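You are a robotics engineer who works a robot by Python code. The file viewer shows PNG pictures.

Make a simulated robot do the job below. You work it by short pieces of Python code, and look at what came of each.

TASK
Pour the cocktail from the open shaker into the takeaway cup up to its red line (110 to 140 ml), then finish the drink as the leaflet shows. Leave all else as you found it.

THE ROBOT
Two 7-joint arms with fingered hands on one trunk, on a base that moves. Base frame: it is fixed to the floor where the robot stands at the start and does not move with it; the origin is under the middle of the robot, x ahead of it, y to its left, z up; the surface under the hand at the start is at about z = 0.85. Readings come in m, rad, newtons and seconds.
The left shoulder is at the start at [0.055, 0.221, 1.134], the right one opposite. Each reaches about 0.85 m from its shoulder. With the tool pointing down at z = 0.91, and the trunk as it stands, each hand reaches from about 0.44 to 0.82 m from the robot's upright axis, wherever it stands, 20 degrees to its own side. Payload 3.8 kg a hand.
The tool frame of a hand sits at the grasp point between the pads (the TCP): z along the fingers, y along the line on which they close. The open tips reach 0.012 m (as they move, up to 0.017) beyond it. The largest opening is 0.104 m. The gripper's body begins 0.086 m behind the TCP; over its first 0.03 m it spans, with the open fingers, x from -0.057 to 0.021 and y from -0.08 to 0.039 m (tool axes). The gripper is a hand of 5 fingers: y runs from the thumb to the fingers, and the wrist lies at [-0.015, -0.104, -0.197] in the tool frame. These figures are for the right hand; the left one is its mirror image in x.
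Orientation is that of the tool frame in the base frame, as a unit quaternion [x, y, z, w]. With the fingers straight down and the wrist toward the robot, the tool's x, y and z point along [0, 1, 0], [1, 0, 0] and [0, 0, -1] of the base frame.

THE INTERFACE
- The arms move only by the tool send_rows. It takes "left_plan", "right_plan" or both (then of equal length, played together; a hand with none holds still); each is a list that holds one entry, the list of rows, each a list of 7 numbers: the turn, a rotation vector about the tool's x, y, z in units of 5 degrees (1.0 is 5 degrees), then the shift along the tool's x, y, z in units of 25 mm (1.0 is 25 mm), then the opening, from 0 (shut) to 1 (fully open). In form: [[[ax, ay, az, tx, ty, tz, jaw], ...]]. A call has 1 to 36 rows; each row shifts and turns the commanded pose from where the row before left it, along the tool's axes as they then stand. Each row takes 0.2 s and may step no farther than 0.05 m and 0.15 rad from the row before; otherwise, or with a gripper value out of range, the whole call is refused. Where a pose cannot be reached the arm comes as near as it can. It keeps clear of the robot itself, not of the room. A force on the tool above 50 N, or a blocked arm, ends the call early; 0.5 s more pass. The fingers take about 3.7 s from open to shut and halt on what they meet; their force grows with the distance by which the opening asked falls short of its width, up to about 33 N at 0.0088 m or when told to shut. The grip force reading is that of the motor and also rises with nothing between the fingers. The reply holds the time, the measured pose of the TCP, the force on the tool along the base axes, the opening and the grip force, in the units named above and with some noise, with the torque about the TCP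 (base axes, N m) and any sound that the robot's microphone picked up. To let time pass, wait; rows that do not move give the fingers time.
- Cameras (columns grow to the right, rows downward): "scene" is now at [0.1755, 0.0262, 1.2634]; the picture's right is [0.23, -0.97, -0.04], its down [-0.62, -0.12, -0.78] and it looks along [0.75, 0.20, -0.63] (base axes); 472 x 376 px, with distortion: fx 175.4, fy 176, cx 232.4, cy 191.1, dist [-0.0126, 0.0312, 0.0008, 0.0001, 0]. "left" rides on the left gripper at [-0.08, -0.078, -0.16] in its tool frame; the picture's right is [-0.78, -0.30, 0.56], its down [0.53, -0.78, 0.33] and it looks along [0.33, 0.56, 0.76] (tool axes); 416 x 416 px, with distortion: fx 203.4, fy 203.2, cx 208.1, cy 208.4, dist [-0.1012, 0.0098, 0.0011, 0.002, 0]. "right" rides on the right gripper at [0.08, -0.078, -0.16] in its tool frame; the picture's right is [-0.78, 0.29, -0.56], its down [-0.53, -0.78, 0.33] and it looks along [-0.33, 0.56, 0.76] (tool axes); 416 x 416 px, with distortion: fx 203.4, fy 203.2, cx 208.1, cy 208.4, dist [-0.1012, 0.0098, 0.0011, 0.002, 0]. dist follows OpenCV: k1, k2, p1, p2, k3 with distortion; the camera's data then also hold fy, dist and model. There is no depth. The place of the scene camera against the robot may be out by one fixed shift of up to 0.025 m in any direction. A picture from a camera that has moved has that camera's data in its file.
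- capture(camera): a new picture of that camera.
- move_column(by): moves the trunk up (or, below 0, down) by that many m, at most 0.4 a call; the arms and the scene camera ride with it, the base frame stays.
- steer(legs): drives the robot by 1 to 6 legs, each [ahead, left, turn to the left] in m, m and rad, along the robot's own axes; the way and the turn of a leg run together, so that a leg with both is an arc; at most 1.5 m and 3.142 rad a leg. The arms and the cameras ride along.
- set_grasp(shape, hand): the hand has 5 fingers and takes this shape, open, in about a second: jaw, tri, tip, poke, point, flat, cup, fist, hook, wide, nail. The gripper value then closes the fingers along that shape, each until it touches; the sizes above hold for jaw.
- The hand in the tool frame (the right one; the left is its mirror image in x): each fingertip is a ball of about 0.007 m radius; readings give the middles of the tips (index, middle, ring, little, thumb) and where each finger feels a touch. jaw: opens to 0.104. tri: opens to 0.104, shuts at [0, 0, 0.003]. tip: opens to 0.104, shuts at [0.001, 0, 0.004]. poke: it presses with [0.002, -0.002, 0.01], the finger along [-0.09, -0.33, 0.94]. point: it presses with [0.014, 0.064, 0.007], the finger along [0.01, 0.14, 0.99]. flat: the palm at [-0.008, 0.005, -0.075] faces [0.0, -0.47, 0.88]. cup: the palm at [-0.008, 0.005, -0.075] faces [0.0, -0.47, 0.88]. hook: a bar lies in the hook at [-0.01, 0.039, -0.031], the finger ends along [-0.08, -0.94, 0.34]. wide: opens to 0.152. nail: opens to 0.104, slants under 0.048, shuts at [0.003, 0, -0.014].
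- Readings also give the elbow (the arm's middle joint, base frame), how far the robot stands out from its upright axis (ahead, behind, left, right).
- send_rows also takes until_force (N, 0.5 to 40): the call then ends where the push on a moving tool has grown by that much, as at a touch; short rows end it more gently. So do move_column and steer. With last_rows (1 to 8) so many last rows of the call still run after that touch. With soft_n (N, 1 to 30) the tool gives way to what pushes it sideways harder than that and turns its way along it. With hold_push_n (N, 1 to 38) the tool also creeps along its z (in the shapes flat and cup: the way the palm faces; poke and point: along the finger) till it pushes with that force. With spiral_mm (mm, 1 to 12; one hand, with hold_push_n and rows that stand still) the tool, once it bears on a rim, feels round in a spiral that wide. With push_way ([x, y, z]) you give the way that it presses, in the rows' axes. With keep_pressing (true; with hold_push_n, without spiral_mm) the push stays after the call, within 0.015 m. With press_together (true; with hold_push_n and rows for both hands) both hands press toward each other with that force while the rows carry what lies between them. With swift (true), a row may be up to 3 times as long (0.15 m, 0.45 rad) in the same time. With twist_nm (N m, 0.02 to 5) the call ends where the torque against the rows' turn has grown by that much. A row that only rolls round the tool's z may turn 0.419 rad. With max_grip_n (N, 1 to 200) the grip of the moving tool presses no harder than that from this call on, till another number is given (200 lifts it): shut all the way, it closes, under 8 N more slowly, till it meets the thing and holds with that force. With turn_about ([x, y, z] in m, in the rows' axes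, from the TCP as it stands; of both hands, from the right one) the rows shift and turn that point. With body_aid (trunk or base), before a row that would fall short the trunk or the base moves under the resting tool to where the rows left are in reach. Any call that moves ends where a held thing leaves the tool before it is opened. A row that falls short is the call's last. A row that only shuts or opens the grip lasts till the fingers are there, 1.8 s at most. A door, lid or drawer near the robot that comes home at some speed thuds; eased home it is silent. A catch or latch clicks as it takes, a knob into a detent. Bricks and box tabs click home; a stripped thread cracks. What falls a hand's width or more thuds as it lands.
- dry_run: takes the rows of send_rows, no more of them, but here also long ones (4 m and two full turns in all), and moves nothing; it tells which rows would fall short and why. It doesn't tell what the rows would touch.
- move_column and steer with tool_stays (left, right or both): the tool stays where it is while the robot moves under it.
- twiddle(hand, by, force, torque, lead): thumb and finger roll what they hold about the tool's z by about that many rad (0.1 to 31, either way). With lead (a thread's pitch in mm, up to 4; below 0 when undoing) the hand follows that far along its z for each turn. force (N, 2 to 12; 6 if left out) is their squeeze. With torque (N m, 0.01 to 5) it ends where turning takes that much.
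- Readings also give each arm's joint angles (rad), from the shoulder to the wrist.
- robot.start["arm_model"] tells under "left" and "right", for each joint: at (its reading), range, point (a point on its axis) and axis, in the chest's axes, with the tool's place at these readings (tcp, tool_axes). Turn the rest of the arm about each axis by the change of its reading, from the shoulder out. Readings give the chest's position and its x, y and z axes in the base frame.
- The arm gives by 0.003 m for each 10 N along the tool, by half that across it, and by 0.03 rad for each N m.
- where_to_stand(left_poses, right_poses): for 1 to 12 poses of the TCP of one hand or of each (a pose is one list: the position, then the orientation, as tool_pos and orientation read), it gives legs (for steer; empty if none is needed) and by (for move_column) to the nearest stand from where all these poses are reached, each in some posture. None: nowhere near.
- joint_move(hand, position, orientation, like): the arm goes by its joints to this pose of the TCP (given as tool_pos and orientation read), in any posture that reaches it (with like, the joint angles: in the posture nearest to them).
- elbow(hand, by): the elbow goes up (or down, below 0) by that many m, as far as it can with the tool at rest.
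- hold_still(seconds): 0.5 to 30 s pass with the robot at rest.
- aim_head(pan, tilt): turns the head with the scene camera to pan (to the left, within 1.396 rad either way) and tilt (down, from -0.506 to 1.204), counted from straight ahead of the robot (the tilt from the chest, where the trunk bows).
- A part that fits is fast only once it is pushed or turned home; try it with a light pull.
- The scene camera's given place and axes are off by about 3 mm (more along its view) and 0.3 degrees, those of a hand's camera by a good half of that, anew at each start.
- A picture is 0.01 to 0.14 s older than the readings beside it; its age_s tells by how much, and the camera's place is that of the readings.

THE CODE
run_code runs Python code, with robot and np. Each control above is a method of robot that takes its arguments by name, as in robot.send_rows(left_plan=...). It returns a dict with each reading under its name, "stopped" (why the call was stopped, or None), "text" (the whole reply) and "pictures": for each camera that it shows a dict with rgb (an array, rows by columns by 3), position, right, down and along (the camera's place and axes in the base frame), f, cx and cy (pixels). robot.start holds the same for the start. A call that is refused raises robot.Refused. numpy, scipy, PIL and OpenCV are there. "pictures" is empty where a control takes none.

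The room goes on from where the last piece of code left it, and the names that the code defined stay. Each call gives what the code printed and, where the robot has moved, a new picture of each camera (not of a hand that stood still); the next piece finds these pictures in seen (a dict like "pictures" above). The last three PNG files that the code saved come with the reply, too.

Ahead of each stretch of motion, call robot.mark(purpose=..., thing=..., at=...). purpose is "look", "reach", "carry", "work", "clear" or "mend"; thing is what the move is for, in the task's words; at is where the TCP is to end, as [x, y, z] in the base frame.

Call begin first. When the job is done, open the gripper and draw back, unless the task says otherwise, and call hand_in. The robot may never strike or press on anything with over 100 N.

Request:
begin()

```text
The code runs in /workdir/runs/start0.
time: 0.0
left_tool_pos: [0.3092, 0.3967, 1.0043]
left_orientation: [0.707, 0.707, -0.002, 0.0]
left_force: [-0.8, -0.1, -0.5]
left_wrist_torque: [-0.02, 0.01, 0.0]
left_width: 0.1035
left_finger_force: 0.0
left_shape: jaw
left_fingertips: [[-0.0058, 0.0577, 0.0034], [0.0108, 0.0587, 0.0037], [0.0275, 0.0592, -0.0009], [0.0435, 0.0574, -0.0189], [0.0005, -0.0586, 0.0028]]
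left_joint angles: [-0.112, 0.709, 1.035, 2.51, 1.222, -1.916, 0.15]
left_elbow: [0.0161, 0.4302, 0.933]
right_tool_pos: [0.4667, 0.011, 1.062]
right_orientation: [0.707, 0.708, -0.001, -0.001]
right_force: [0.0, -0.2, 0.5]
right_wrist_torque: [0.02, -0.03, 0.02]
right_width: 0.1039
right_finger_force: 0.0
right_shape: jaw
right_fingertips: [[0.0061, 0.0578, 0.0031], [-0.0112, 0.0586, 0.0042], [-0.0281, 0.0594, 0.0002], [-0.0433, 0.0572, -0.0191], [-0.0005, -0.0587, 0.0024]]
right_joint angles: [1.513, 0.304, -0.995, 1.955, 0.834, -2.011, 1.232]
right_elbow: [0.3393, -0.2862, 1.0889]
trunk travel left (down, up): [-0.213, 0.243]
robot x, y, heading: [-0.0026, -0.0059, 0.003]
stands out: [0.543, 0.316, 0.498, 0.349]
chest position: [0.0145, 0.0011, 1.1405]
chest axes: [[0.9878, 0.0, -0.1555], [0.0, 1.0, -0.0001], [0.1555, 0.0001, 0.9878]]
head pan, tilt: [0.234, 0.524]
at 0 s; pictures: scene, right, left
```

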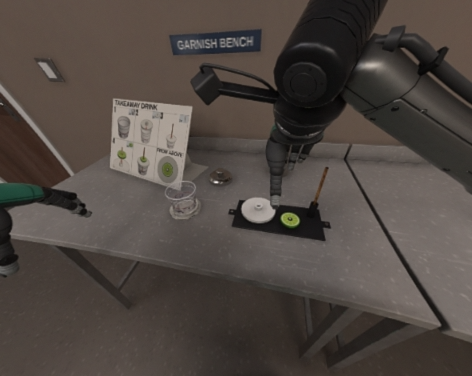

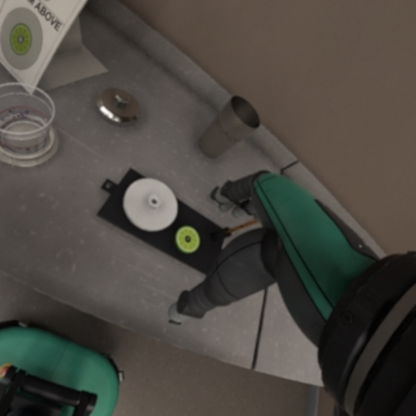

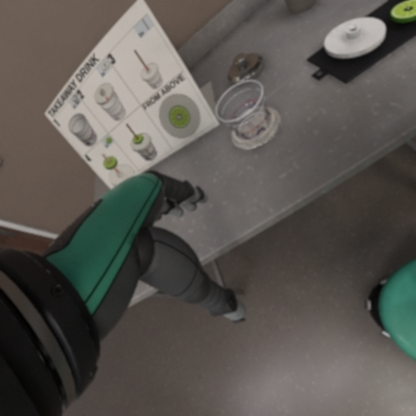

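```python
import cv2, json
from PIL import Image
S=robot.start
print(S.keys())
for k,v in S['pictures'].items():
    print(k,{a:(b if a!='rgb' else b.shape) for a,b in v.items()})
print(S['arm_model'])
def crop(p,box,s,name):
    im=p['rgb'] if isinstance(p,dict) else p
    x0,y0,x1,y1=box
    c=cv2.resize(np.asarray(im)[y0:y1,x0:x1],None,fx=s,fy=s,interpolation=cv2.INTER_CUBIC)
    Image.fromarray(np.clip(c,0,255).astype(np.uint8)).save(name)
P0=S['pictures']
crop(P0['scene'],(100,85,220,230),7,'a.png')
crop(P0['left'],(30,0,290,200),4,'b.png')
crop(P0['right'],(0,0,290,290),4,'c.png')
```

```text
dict_keys(['stopped', 'text', 'time', 'left_tool_pos', 'left_orientation', 'left_force', 'left_wrist_torque', 'left_width', 'left_finger_force', 'left_shape', 'left_fingertips', 'left_joint angles', 'left_elbow', 'right_tool_pos', 'right_orientation', 'right_force', 'right_wrist_torque', 'right_width', 'right_finger_force', 'right_shape', 'right_fingertips', 'right_joint angles', 'right_elbow', 'trunk travel left (down, up)', 'robot x, y, heading', 'stands out', 'chest position', 'chest axes', 'head pan, tilt', 'pictures', 'arm_model'])
scene {'position': array([0.1755, 0.0262, 1.2634]), 'right': array([ 0.2297, -0.9726, -0.0361]), 'down': array([-0.6156, -0.1165, -0.7794]), 'along': array([ 0.7539,  0.2013, -0.6255]), 'f': 175.4, 'cx': 232.4, 'cy': 191.1, 'fy': 176.0, 'dist': array([-0.0126,  0.0312,  0.0008,  0.0001,  0.    ]), 'model': 'radial', 'age_s': 0.045, 'rgb': (376, 472, 3)}
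right {'position': array([0.3901, 0.0902, 1.223 ]), 'right': array([ 0.2959, -0.7761,  0.5569]), 'down': array([-0.777 , -0.5348, -0.3322]), 'along': array([ 0.5555, -0.3344, -0.7613]), 'f': 203.4, 'cx': 208.1, 'cy': 208.4, 'fy': 203.2, 'dist': array([-0.1012,  0.0098,  0.0011,  0.002 ,  0.    ]), 'model': 'radial', 'age_s': 0.038, 'rgb': (416, 416, 3)}
left {'position': array([0.2301, 0.316 , 1.1645]), 'right': array([-0.2989, -0.7762, -0.5551]), 'down': array([-0.7757,  0.5365, -0.3325]), 'along': array([ 0.5559,  0.3312, -0.7624]), 'f': 203.4, 'cx': 208.1, 'cy': 208.4, 'fy': 203.2, 'dist': array([-0.1012,  0.0098,  0.0011,  0.002 ,  0.    ]), 'model': 'radial', 'age_s': 0.037, 'rgb': (416, 416, 3)}
{'left': {'at': [-0.11222, 0.70948, 1.0355, 2.50996, 1.22243, -1.91585, 0.15062], 'range': [[-1.15192, 2.96706], [-0.40143, 2.56563], [-2.56563, 2.56563], [0.03491, 2.51327], [-2.86234, 2.86234], [-2.00713, 2.00713], [-3.00197, 3.00197]], 'point': [[0.0397, 0.152, 0.0002], [0.0397, 0.221, 0.0003], [0.0323, 0.2781, -0.0658], [0.0318, 0.4305, -0.2051], [0.0864, 0.4427, -0.1115], [0.1767, 0.4114, 0.09], [0.2161, 0.4113, 0.0517]], 'axis': [[0.0, -1.0, -0.0001], [0.9937, 0.0, -0.1117], [0.0848, -0.6515, 0.7539], [0.8176, -0.387, -0.4264], [-0.4047, 0.1406, -0.9036], [-0.1059, -0.9887, -0.1064], [-0.7179, 0.0019, 0.6962]], 'slides': [False, False, False, False, False, False, False], 'tcp': [0.3103, 0.396, -0.0887], 'tool_axes': [[0.0014, 1.0, -0.0014], [0.988, -0.0011, 0.1543], [0.1543, -0.0016, -0.988]]}, 'right': {'at': [1.5125, 0.30439, -0.99431, 1.95529, 0.83479, -2.0101, 1.23203], 'range': [[-1.15192, 2.96706], [-0.40143, 2.56563], [-2.56563, 2.56563], [0.03491, 2.51327], [-2.86234, 2.86234], [-2.00713, 2.00713], [-3.00197, 3.00197]], 'point': [[0.0397, -0.1522, 0.0002], [0.0397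, -0.2212, 0.0002], [0.1232, -0.2475, -0.0046], [0.3262, -0.2851, -0.0003], [0.3455, -0.1948, 0.0578], [0.3242, -0.0044, 0.1719], [0.3637, -0.0044, 0.1336]], 'axis': [[0.0, -1.0, -0.0001], [-0.0581, 0.0001, -0.9983], [0.9524, -0.2996, -0.0554], [-0.1144, -0.5201, 0.8464], [-0.0954, 0.8538, 0.5118], [0.656, -0.3327, 0.6774], [0.7182, -0.0007, -0.6959]], 'slides': [False, False, False, False, False, False, False], 'tcp': [0.4579, 0.0105, -0.0068], 'tool_axes': [[0.0008, 1.0, -0.0002], [0.9879, -0.0008, 0.1548], [0.1548, -0.0003, -0.9879]]}}
at 0 s; pictures: a.png, b.png, c.png
```

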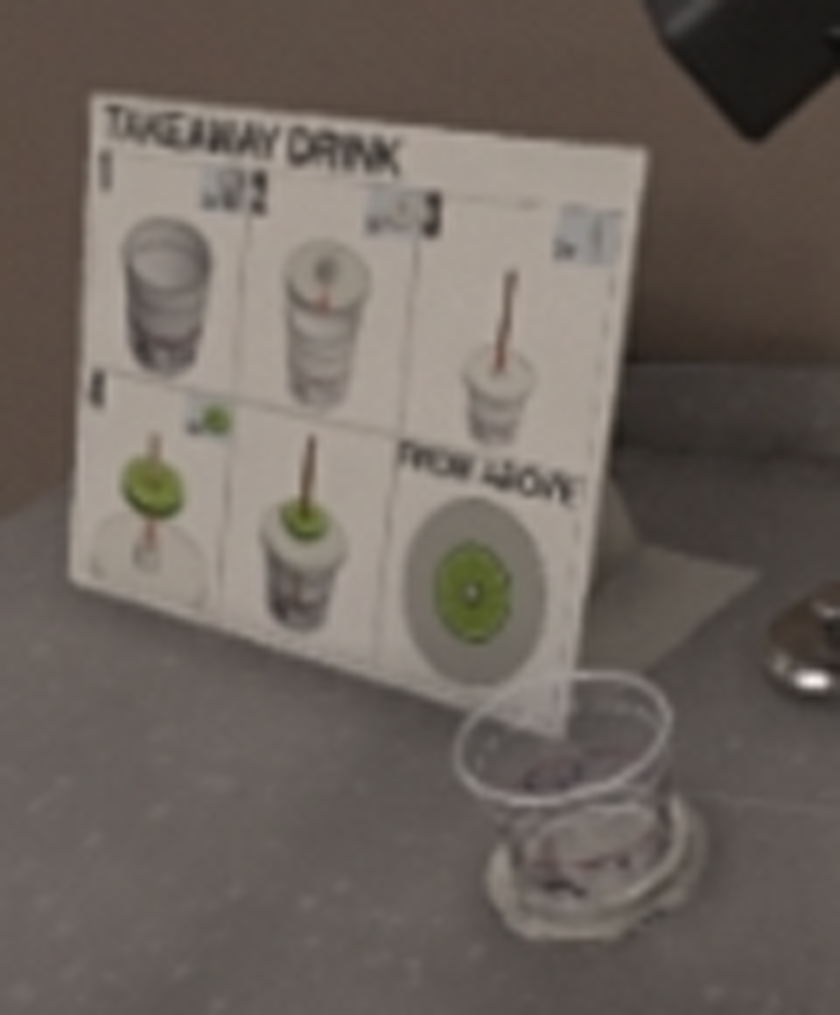

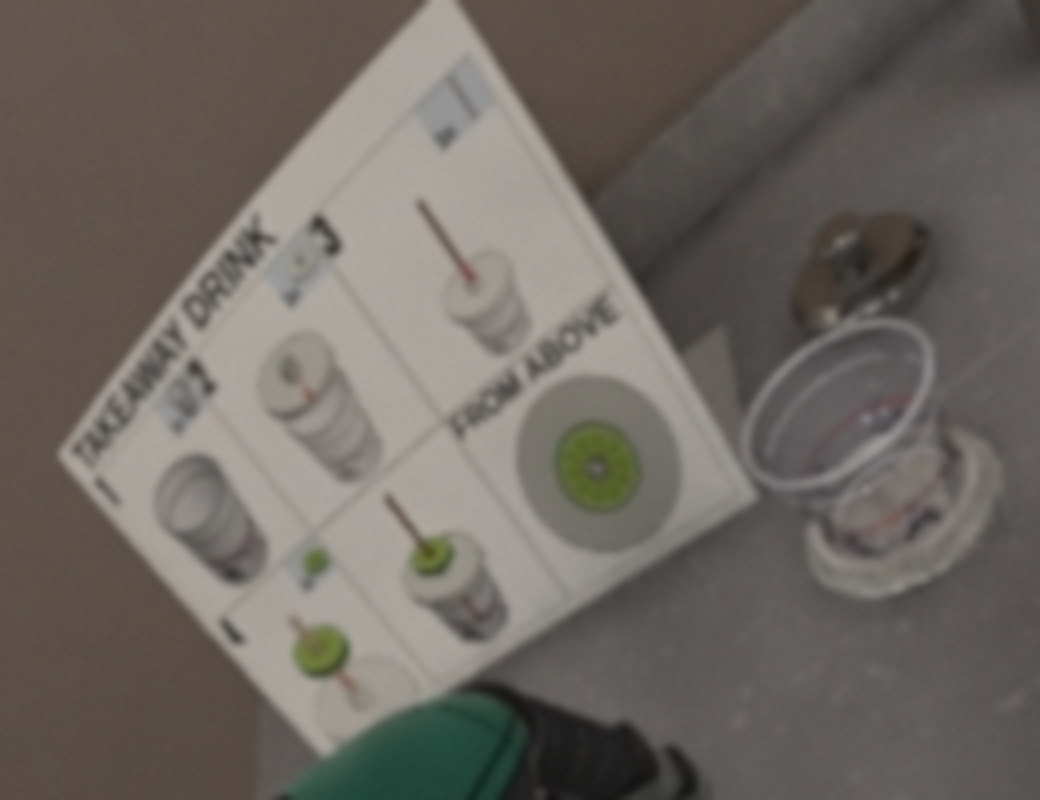

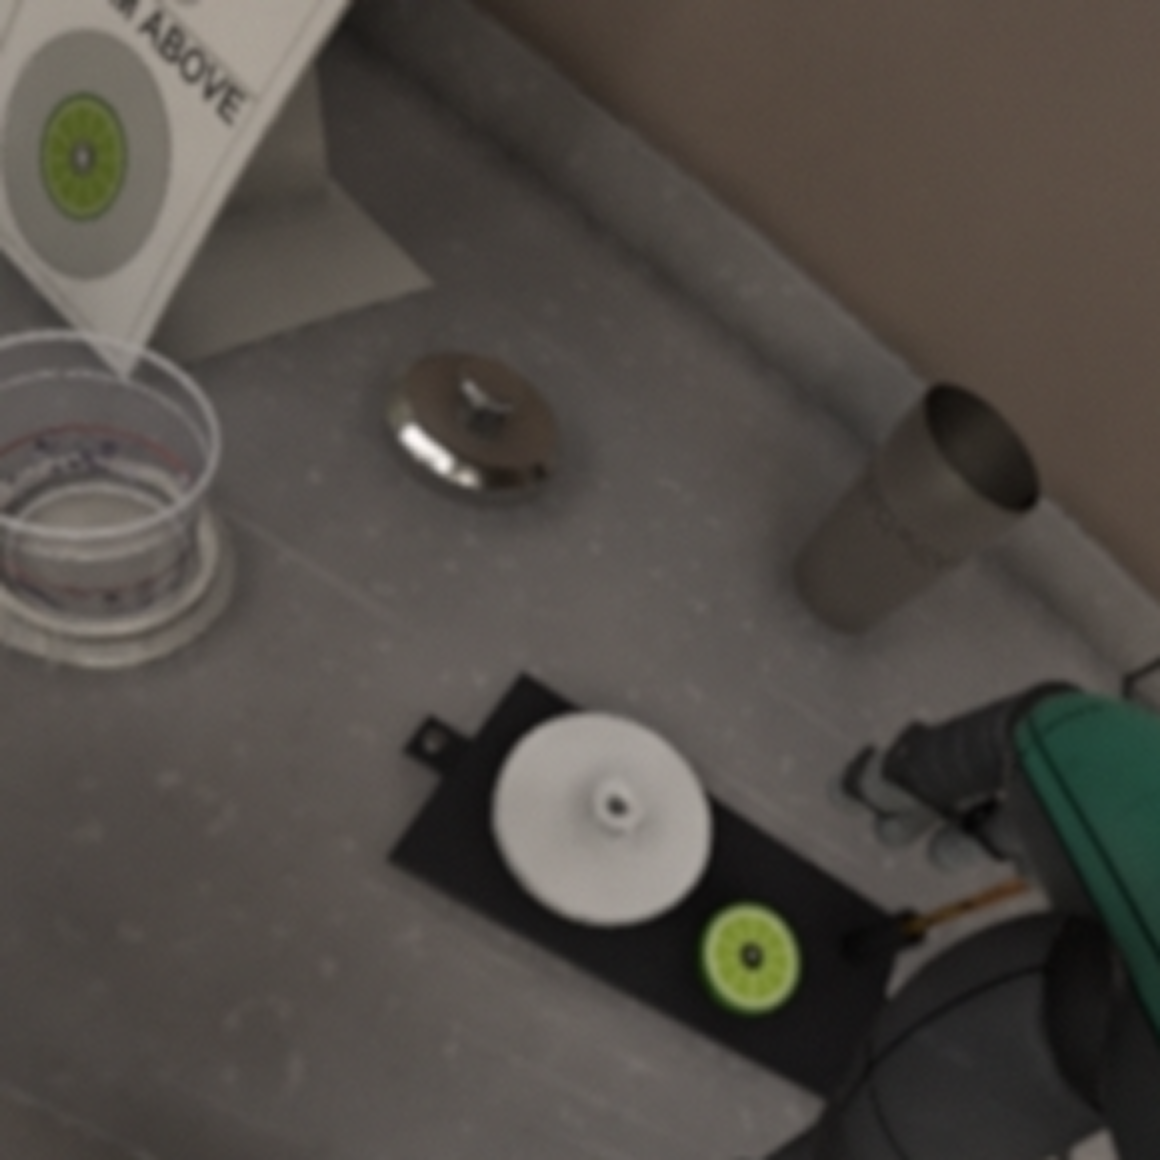

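```python
from scipy.spatial.transform import Rotation as Rot, Slerp
from scipy.optimize import least_squares
import time
def avgcap(cam,n=8):
    ps=[robot.capture(camera=cam)['pictures'][cam] for _ in range(n)]
    p=dict(ps[-1]); p['rgb']=np.mean([q['rgb'].astype(np.float32) for q in ps],0)
    for k in ['position','right','down','along']:
        p[k]=np.mean([q[k] for q in ps],0)
    return p
def KK(p): return np.array([[p['f'],0,p['cx']],[0,p['fy'],p['cy']],[0,0,1.]])
def RR(p):
    R=np.array([p['right'],p['down'],p['along']]).T
    u,s,vt=np.linalg.svd(R); return u@vt
def ray(p,uv):
    uv=np.array(uv,float).reshape(-1,1,2)
    n=cv2.undistortPointsIter(uv,KK(p),np.array(p['dist']),None,None,(cv2.TERM_CRITERIA_COUNT,50,0)).reshape(-1,2)
    d=np.c_[n,np.ones(len(n))]@RR(p).T
    d/=np.linalg.norm(d,axis=1)[:,None]
    return d if len(d)>1 else d[0]
def proj(p,X):
    X=np.array(X,float).reshape(-1,3)
    c=(X-p['position'])@RR(p)
    uv,_=cv2.projectPoints(c,np.zeros(3),np.zeros(3),KK(p),np.array(p['dist']))
    uv=uv.reshape(-1,2); return uv if len(uv)>1 else uv[0]
def onz(p,uv,z):
    d=ray(p,uv); return p['position']+d*((z-p['position'][2])/d[...,2:3])
def tri(obs):
    A=np.zeros((3,3));b=np.zeros(3)
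    for p,uv in obs:
        d=ray(p,uv);M=np.eye(3)-np.outer(d,d);A+=M;b+=M@p['position']
    X=np.linalg.solve(A,b)
    return X,[np.round(proj(p,X)-uv,1) for p,uv in obs]
from PIL import ImageDraw
def view(p,box,s,name,curves=[],gain=1.0,grid=10,gamma=1.0,sharp=0):
    x0,y0,x1,y1=box
    im=np.asarray(p['rgb'],np.float32)
    if sharp: im=im+sharp*(im-cv2.GaussianBlur(im,(0,0),1.2))
    c=cv2.resize(im[y0:y1,x0:x1],None,fx=s,fy=s,interpolation=cv2.INTER_CUBIC)
    c=255*(np.clip(c*gain,0,255)/255)**gamma
    I=Image.fromarray(c.astype(np.uint8));D=ImageDraw.Draw(I)
    T=lambda u,v:((u-x0+.5)*s-.5,(v-y0+.5)*s-.5)
    if grid:
        for u in range((x0//grid+1)*grid,x1,grid):
            a=T(u,0)[0];D.line([a,0,a,8],fill='yellow');D.text((a+2,8),str(u),fill='yellow')
            for v in range((y0//grid+1)*grid,y1,grid):
                a,b=T(u,v);D.ellipse([a-1,b-1,a+1,b+1],fill='cyan')
        for v in range((y0//grid+1)*grid,y1,grid):
            a=T(0,v)[1];D.line([0,a,8,a],fill='yellow');D.text((10,a-5),str(v),fill='yellow')
    cols=['red','lime','magenta','blue','orange','white']
    for i,C in enumerate(curves):
        uv=proj(p,C).reshape(-1,2)
        for u,v in uv:
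            a,b=T(u,v);D.ellipse([a-1.2,b-1.2,a+1.2,b+1.2],fill=cols[i%6])
    if name: I.save(name)
    return I
def circ(c,r,n=48,R=np.eye(3)):
    t=np.linspace(0,2*np.pi,n,endpoint=False)
    return np.array(c)+np.c_[r*np.cos(t),r*np.sin(t),0*t]@R.T
def side(ims,name):
    W=sum(i.width for i in ims);H=max(i.height for i in ims)
    I=Image.new('RGB',(W,H));x=0
    for i in ims: I.paste(i,(x,0));x+=i.width
    I.save(name)
t=time.time()
A={c:avgcap(c,10) for c in ['scene','left','right']}
print(time.time()-t)
view(A['scene'],(150,150,345,250),7,'a.png',gain=1.4,sharp=1)
view(A['left'],(200,0,416,165),6,'b.png',gain=1.4,sharp=1)
view(A['right'],(85,80,275,285),6,'c.png',gain=1.4,sharp=1,gamma=0.8)
```

```text
10.1344895362854
at 0 s; pictures: a.png, b.png, c.png
```

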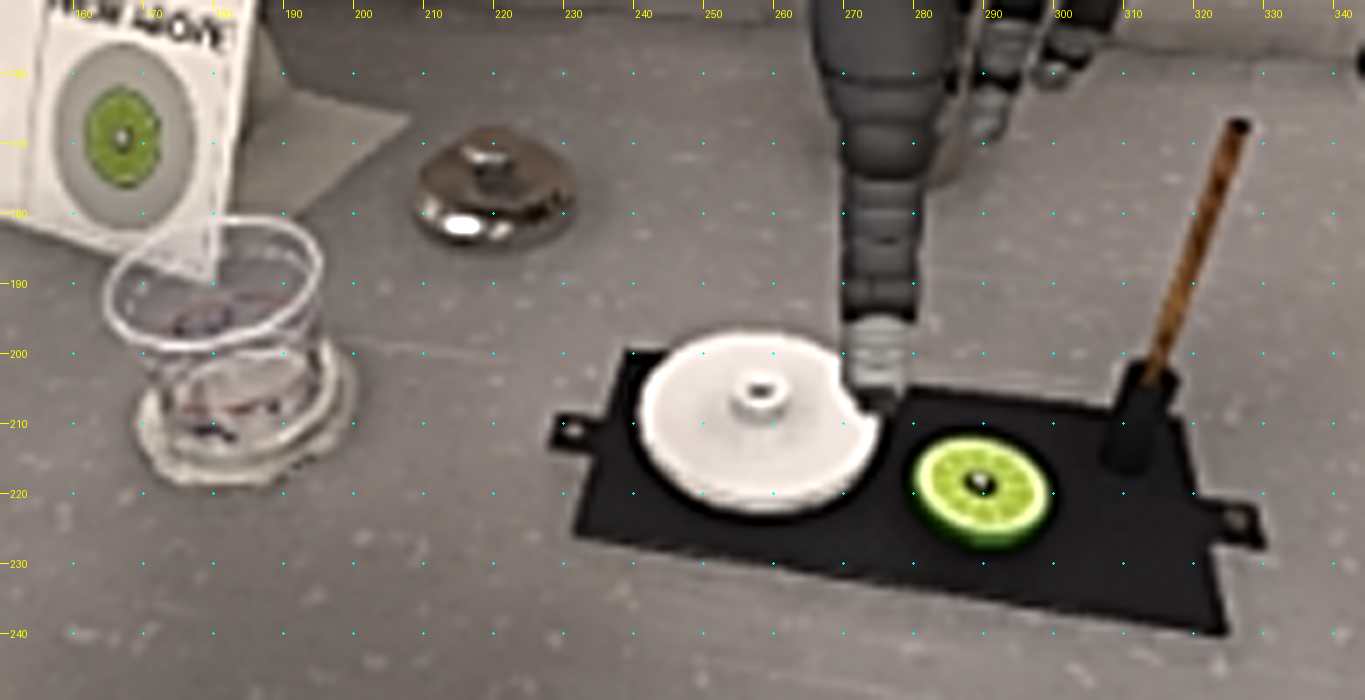

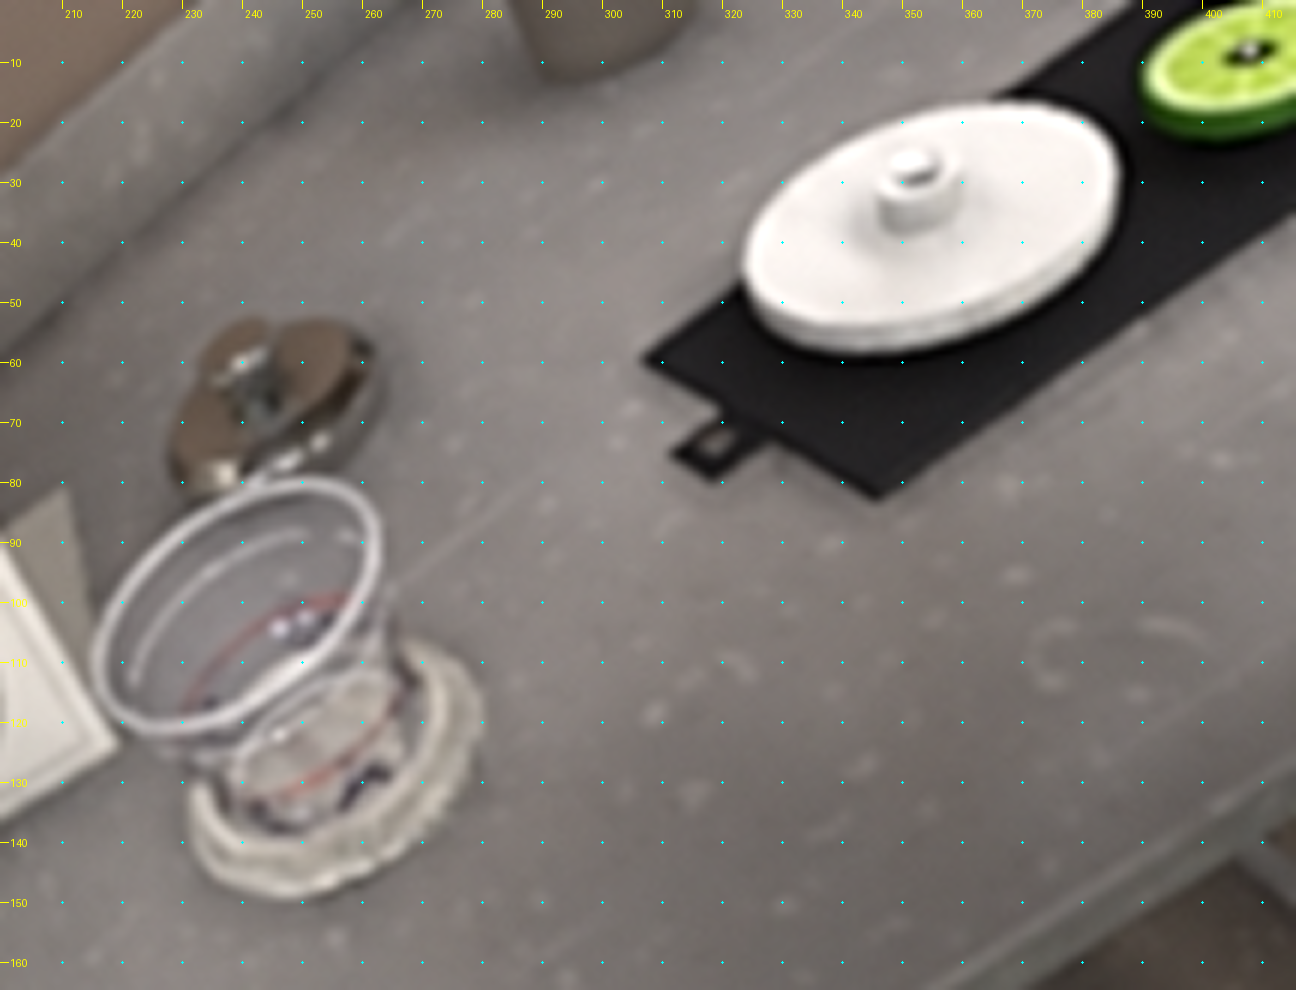

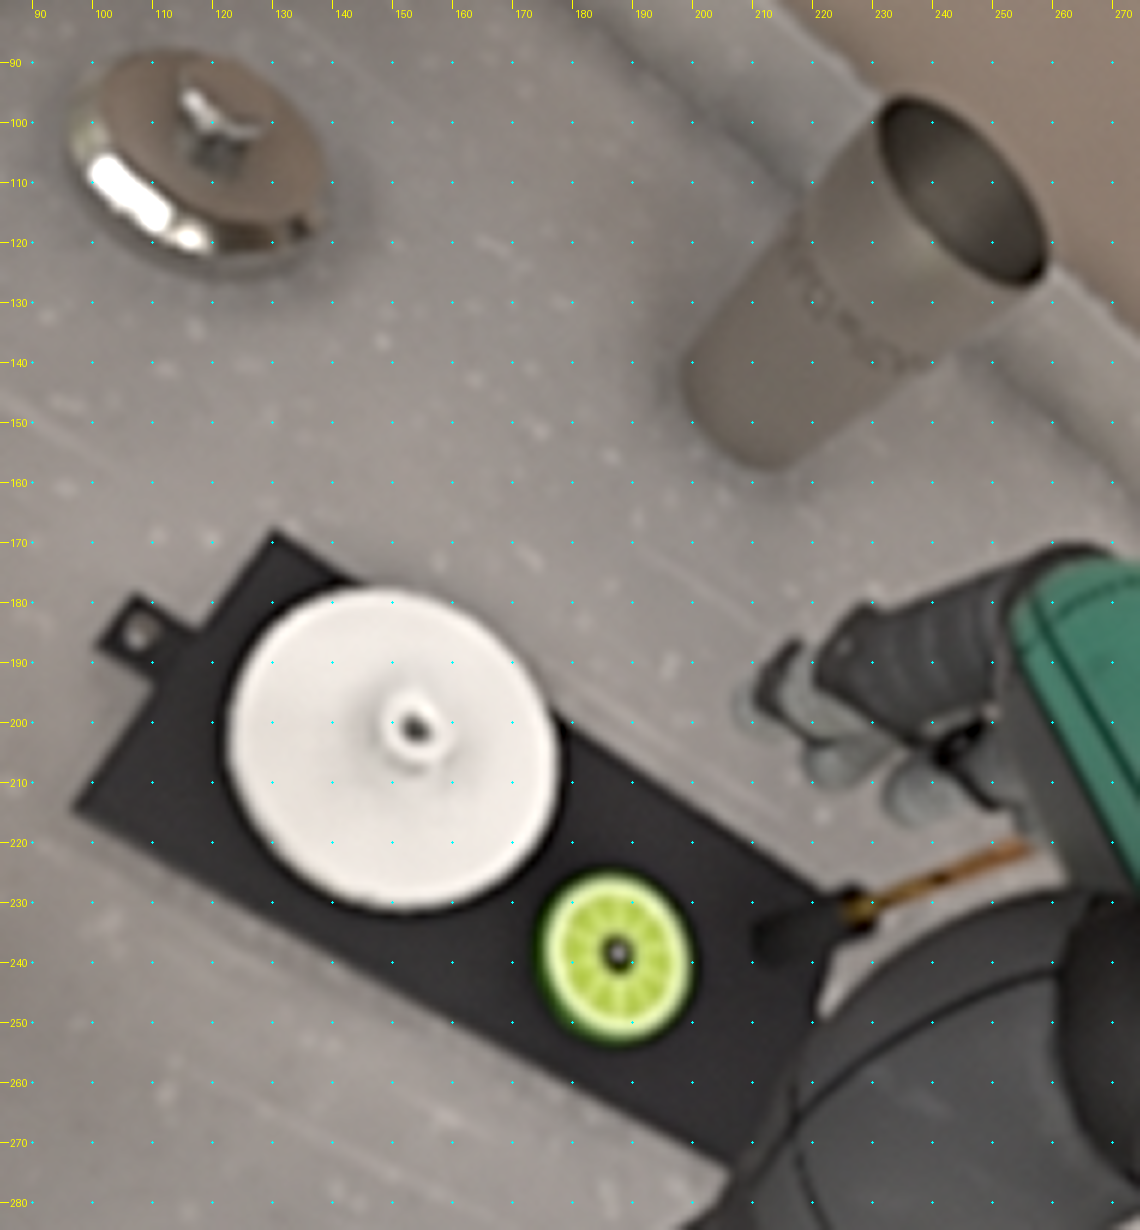

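```python
def px(box,s,a,b): return ((a+.5)/s-.5+box[0],(b+.5)/s-.5+box[1])
sc=lambda a,b:px((150,150),7,a,b); lf=lambda a,b:px((200,0),6,a,b); rt=lambda a,b:px((85,80),6,a,b)
F={'trayFL':(sc(626,350),lf(638,358),rt(272,527)),
'trayNL':(sc(573,535),lf(878,501),rt(70,808)),
'screw':(sc(574,431),lf(718,440),rt(141,634)),
'lidhole':(sc(760,390),lf(915,168),rt(416,729)),
'limepin':(sc(981,481),lf(1250,50),rt(619,953))}
for k,(s_,l_,r_) in F.items():
    X,e=tri([(A['left'],l_),(A['right'],r_)])
    print(k,X.round(4),e,'scene err',(proj(A['scene'],X)-s_).round(1))
view(A['left'],(35,0,225,195),6,'a.png',gain=1.3,sharp=2,grid=0)
view(A['right'],(0,0,120,180),7,'b.png',gain=1.4,sharp=1)
view(A['scene'],(105,92,205,195),11,'c.png',gain=1.3,sharp=1.5,grid=0)
```

```text
trayFL [0.6264 0.1214 0.8613] [array([-0.7, -0.2]), array([0. , 0.8])] scene err [ 0.7 -1.3]
trayNL [0.5103 0.1198 0.8581] [array([-1.3, -0.2]), array([0.1, 1.3])] scene err [ 1.1 -1.7]
screw [0.5665 0.1327 0.863 ] [array([-1. , -0.2]), array([0.1, 1. ])] scene err [ 1.  -1.7]
lidhole [0.571  0.0516 0.8995] [array([-0.4, -0.1]), array([0. , 0.4])] scene err [ 0.5 -1.8]
limepin [ 0.5494 -0.0426  0.8831] [array([-1.5,  0. ]), array([0.1, 1.1])] scene err [ 0.4 -1.3]
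at 0 s; pictures: a.png, b.png, c.png
```

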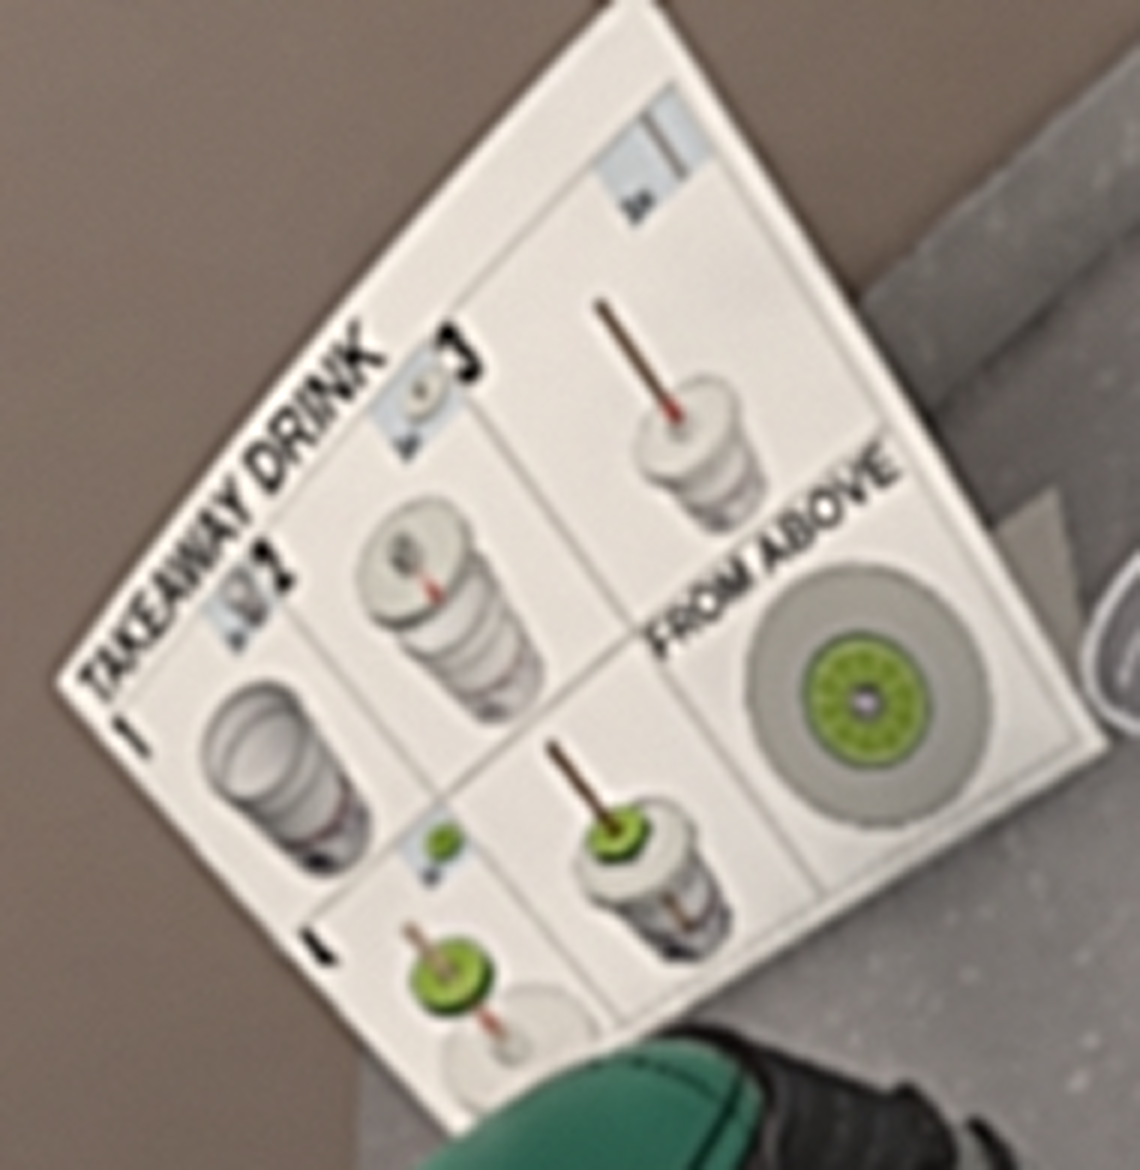

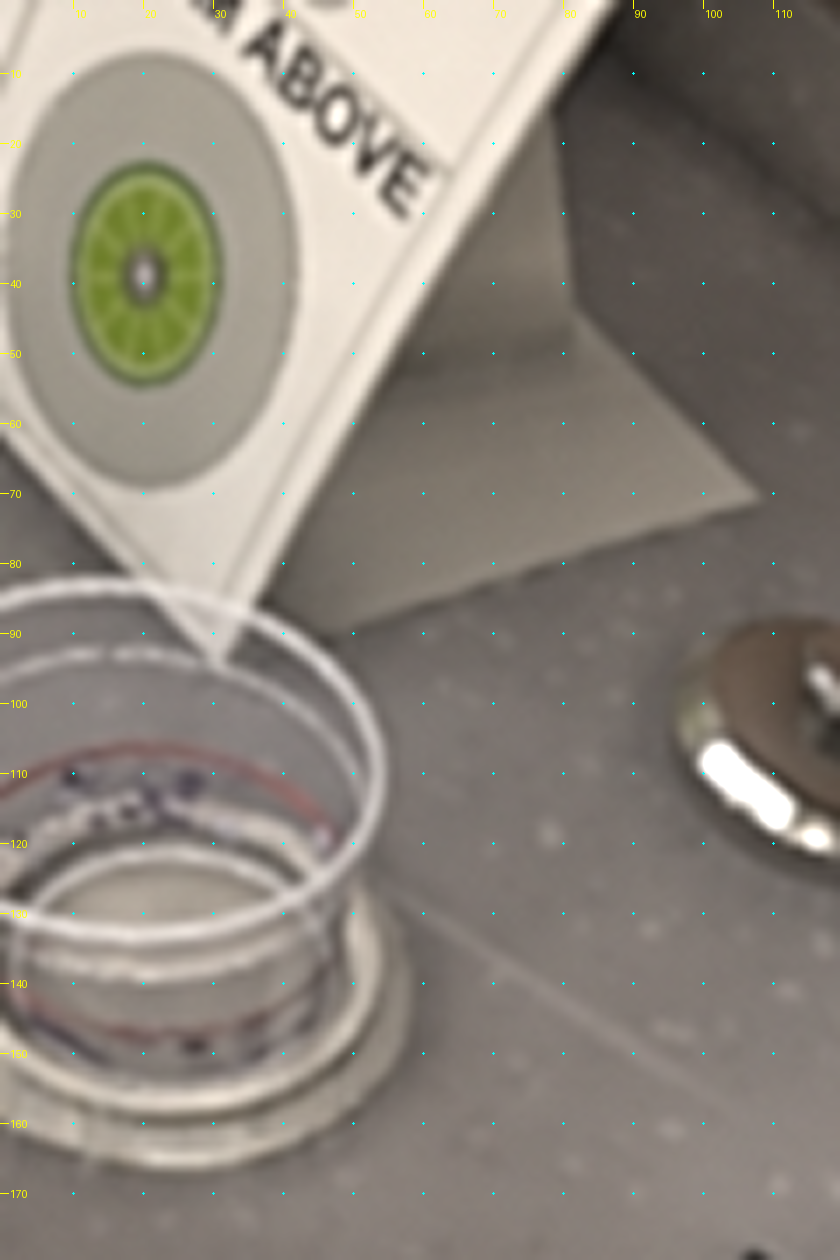

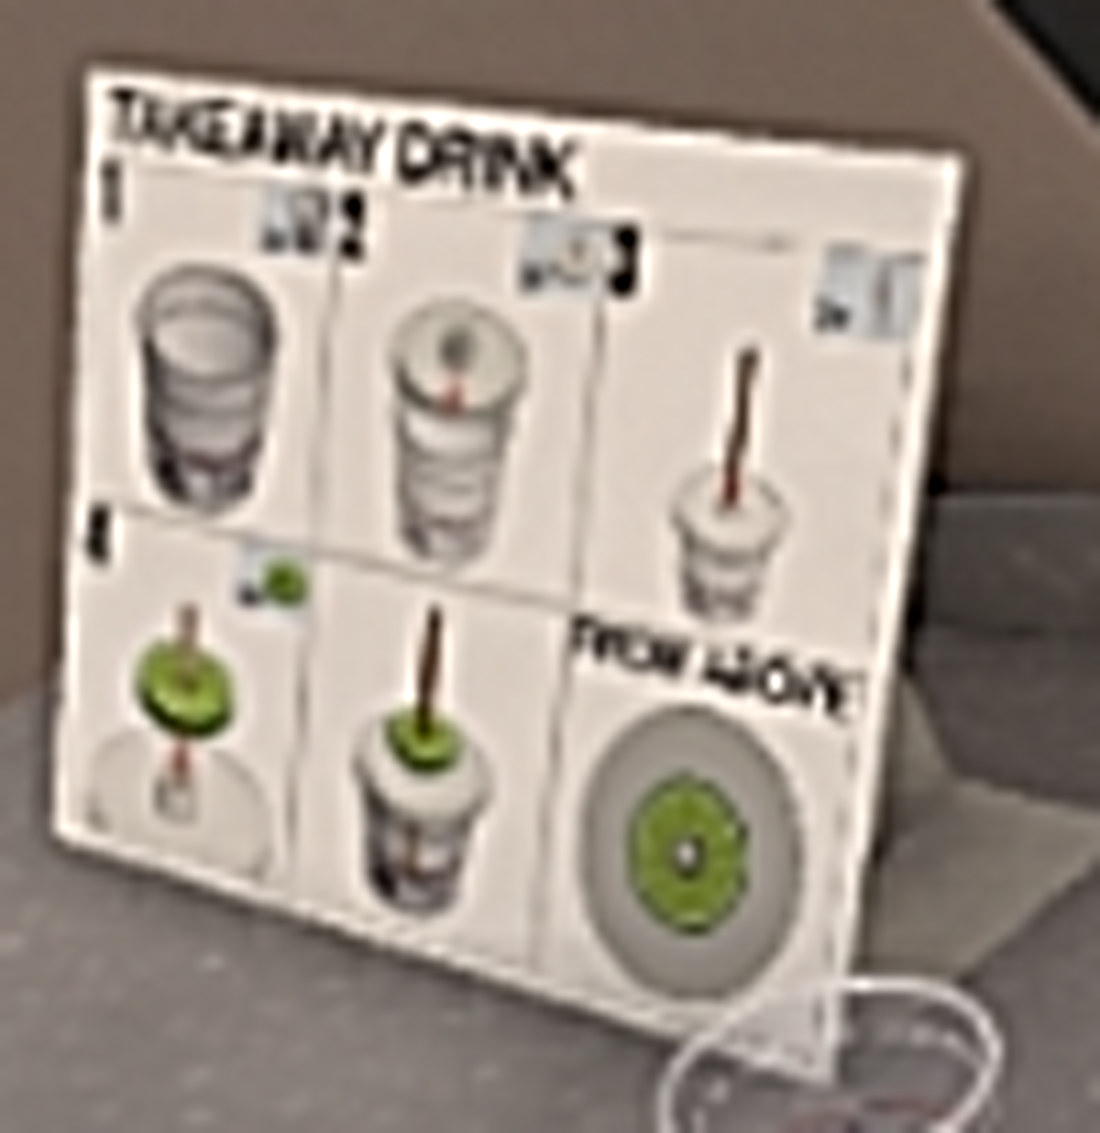

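```python
def cdist(p,uv,c,r,R=np.eye(3)):
    C=proj(p,circ(c,r,360,R)); uv=np.array(uv,float).reshape(-1,2)
    out=[];cen=C.mean(0)
    for q in uv:
        d=np.linalg.norm(C-q,axis=1);i=d.argmin()
        tg=C[(i+1)%360]-C[i-1];n=np.array([tg[1],-tg[0]]);n/=np.linalg.norm(n)
        if n@(C[i]-cen)<0:n=-n
        out.append(n@(q-C[i]))
    return np.array(out)
def fitcirc(obs,x0,fixz=None,fixr=None):
    def f(x):
        e=np.concatenate([cdist(p,uv,x[:3],x[3]) for p,uv in obs])
        if fixz is not None: e=np.r_[e,(x[2]-fixz)*1e4]
        if fixr is not None: e=np.r_[e,(x[3]-fixr)*1e5]
        return e
    r=least_squares(f,x0,x_scale=0.01,diff_step=1e-4)
    return r.x.round(4),np.sqrt(np.mean(r.fun**2)).round(2)
r2=lambda a,b:px((0,0),7,a,b)
rimS=[sc(*q) for q in [(108,300),(130,258),(190,228),(250,218),(300,232),(318,265),(295,305),(240,335),(180,347),(130,335)]]
rimL=[lf(*q) for q in [(100,665),(120,600),(190,530),(250,495),(310,484),(360,505),(374,560),(345,630),(280,685),(210,718),(150,728),(112,705)]]
rimR=[r2(*q) for q in [(5,600),(100,584),(200,597),(300,645),(360,710),(378,780),(340,870),(250,920),(140,935),(30,920)]]
rim=fitcirc([(A['left'],rimL),(A['right'],rimR)],[.55,.26,.95,.045]);print('rim LR',rim)
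print('rim all',fitcirc([(A['scene'],rimS),(A['left'],rimL),(A['right'],rimR)],[.55,.26,.95,.045]))
redL=[lf(*q) for q in [(190,700),(220,658),(270,618),(330,598),(395,710),(360,752),(320,780),(280,796)]]
redR=[r2(*q) for q in [(5,792),(60,760),(140,746),(220,760),(290,800),(60,1017),(150,1036),(230,1028)]]
red=fitcirc([(A['left'],redL),(A['right'],redR)],[.55,.26,.9,.04]);print('red',red)
botR=[r2(*q) for q in [(15,950),(40,895),(100,862),(170,850),(240,868),(300,905),(330,960)]]
botL=[lf(*q) for q in [(232,770),(260,735),(310,695),(360,672),(390,680)]]
bot=fitcirc([(A['left'],botL),(A['right'],botR)],[.55,.26,.87,.035]);print('bot',bot)
lidR=[rt(*q) for q in [(226,740),(250,650),(310,598),(380,586),(470,615),(535,680),(560,770),(535,850),(470,902),(400,912),(310,880),(245,810)]]
lidL=[lf(*q) for q in [(745,255),(790,185),(870,128),(950,104),(1020,100),(1090,122),(1119,170),(1085,235),(1000,290),(900,322),(830,326),(770,305)]]
lid=fitcirc([(A['left'],lidL),(A['right'],lidR)],[.57,.05,.88,.05]);print('lid',lid)
limR=[rt(*q) for q in [(541,950),(560,895),(610,872),(665,897),(692,960),(675,1018),(622,1041),(565,1015)]]
limL=[lf(*q) for q in [(1143,78),(1170,38),(1230,8),(1160,103),(1200,112),(1260,100),(1290,85)]]
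lim=fitcirc([(A['left'],limL),(A['right'],limR)],[.55,-.04,.88,.025]);print('lime',lim)
print('leaflet base corner',tri([(A['left'],lf(66,487)),(A['right'],r2(762,495))]), proj(A['scene'],tri([(A['left'],lf(66,487)),(A['right'],r2(762,495))])[0])-sc(411,119))
print('leaflet corner',tri([(A['left'],lf(120,745)),(A['right'],r2(220,668))]))
shR=[rt(*q) for q in [(879,130),(900,96),(950,108),(1005,160),(1040,220),(1048,260),(1025,287),(975,268),(920,220),(888,170)]]
shbR=[rt(*q) for q in [(682,375),(692,420),(725,455),(765,470),(800,460)]]
shbL=[lf(*q) for q in [(535,68),(560,84),(610,78),(660,52),(690,22)]]
for z in [.85,.855,.86]:
    b=fitcirc([(A['left'],shbL),(A['right'],shbR)],[.75,0,.85,.03],fixz=z);print('shaker bottom',b)
for z in [.98,1.0,1.02]:
    print(fitcirc([(A['right'],shR)],[.75,0,z,.03],fixz=z))
print('straw holder top',tri([(A['scene'],sc(1150,378)),(A['right'],rt(858,910))]))
```

```text
rim LR (array([0.5578, 0.2893, 0.9352, 0.0452]), np.float64(0.87))
rim all (array([0.5565, 0.2899, 0.9355, 0.0455]), np.float64(1.12))
red (array([0.5585, 0.291 , 0.8913, 0.04  ]), np.float64(0.69))
bot (array([0.5576, 0.2901, 0.8617, 0.0347]), np.float64(0.71))
lid (array([0.5718, 0.0509, 0.8858, 0.0525]), np.float64(0.71))
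lime (array([ 0.5494, -0.0426,  0.8829,  0.0265]), np.float64(0.86))
leaflet base corner (array([0.81954608, 0.30022111, 0.8613332 ]), [array([-0.8, -0.4]), array([-0. ,  1.1])]) [ 1.09287999 -1.00154709]
leaflet corner (array([0.63478074, 0.34452931, 0.86264372]), [array([-0.9, -0.4]), array([0.1, 1.3])])
shaker bottom (array([-0.9458,  0.2912,  0.85  ,  1.7897]), np.float64(3.05))
shaker bottom (array([-0.1961,  0.2407,  0.855 ,  1.0368]), np.float64(3.04))
shaker bottom (array([-2.5592,  0.418 ,  0.86  ,  3.3899]), np.float64(3.09))
(array([0.6403, 0.0256, 0.98  , 0.2432]), np.float64(5.91))
(array([0.3814, 0.0703, 1.    , 0.4637]), np.float64(5.91))
(array([8.007e-01, 2.000e-04, 1.020e+00, 3.980e-02]), np.float64(0.21))
straw holder top (array([ 0.60358707, -0.11075357,  0.90002596]), [array([ 0.6, -0.4]), array([-1. ,  0.1])])
at 0 s; pictures: none, as the robot has not moved
```

```python
print(onz(A['right'],shbR,.858).round(3),onz(A['left'],shbL,.858).round(3),onz(A['scene'],[sc(935,187),sc(960,175),sc(830,160)],.858).round(3))
for z in [.85,.855,.86]:
    b=fitcirc([(A['left'],shbL[1:4]),(A['right'],shbR)],[.79,0,z,.03],fixz=z);print('shaker bottom',b)
for z in [1.01,1.015,1.02,1.025,1.03]:
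    c=onz(A['right'],shR,z).mean(0)
    print(fitcirc([(A['right'],shR)],[*c,.04],fixz=z))
view(A['right'],(185,85,275,170),12,'a.png',gain=1.8,sharp=1)
view(A['scene'],(0,0,472,376),3,'b.png',gain=1.5,grid=50)
view(A['right'],(0,0,416,416),3,'c.png',gain=1.5,grid=50)
```

```text
[[ 0.819  0.026  0.858]
 [ 0.8    0.012  0.858]
 [ 0.795 -0.008  0.858]
 [ 0.804 -0.028  0.858]
 [ 0.824 -0.041  0.858]] [[ 0.844  0.022  0.858]
 [ 0.818  0.026  0.858]
 [ 0.795  0.015  0.858]
 [ 0.787 -0.004  0.858]
 [ 0.793 -0.023  0.858]] [[ 0.796 -0.024  0.858]
 [ 0.811 -0.038  0.858]
 [ 0.814  0.037  0.858]]
shaker bottom (array([0.1751, 0.0526, 0.85  , 0.6444]), np.float64(2.58))
shaker bottom (array([0.0515, 0.0353, 0.855 , 0.7592]), np.float64(2.63))
shaker bottom (array([ 0.8246, -0.0055,  0.86  ,  0.0342]), np.float64(0.7))
(array([ 0.8209, -0.0043,  1.01  ,  0.0418]), np.float64(0.21))
(array([ 0.8108, -0.0021,  1.015 ,  0.0408]), np.float64(0.21))
(array([8.007e-01, 2.000e-04, 1.020e+00, 3.980e-02]), np.float64(0.21))
(array([0.7906, 0.0024, 1.025 , 0.0389]), np.float64(0.21))
(array([0.7804, 0.0046, 1.03  , 0.0379]), np.float64(0.21))
at 0 s; pictures: a.png, b.png, c.png
```

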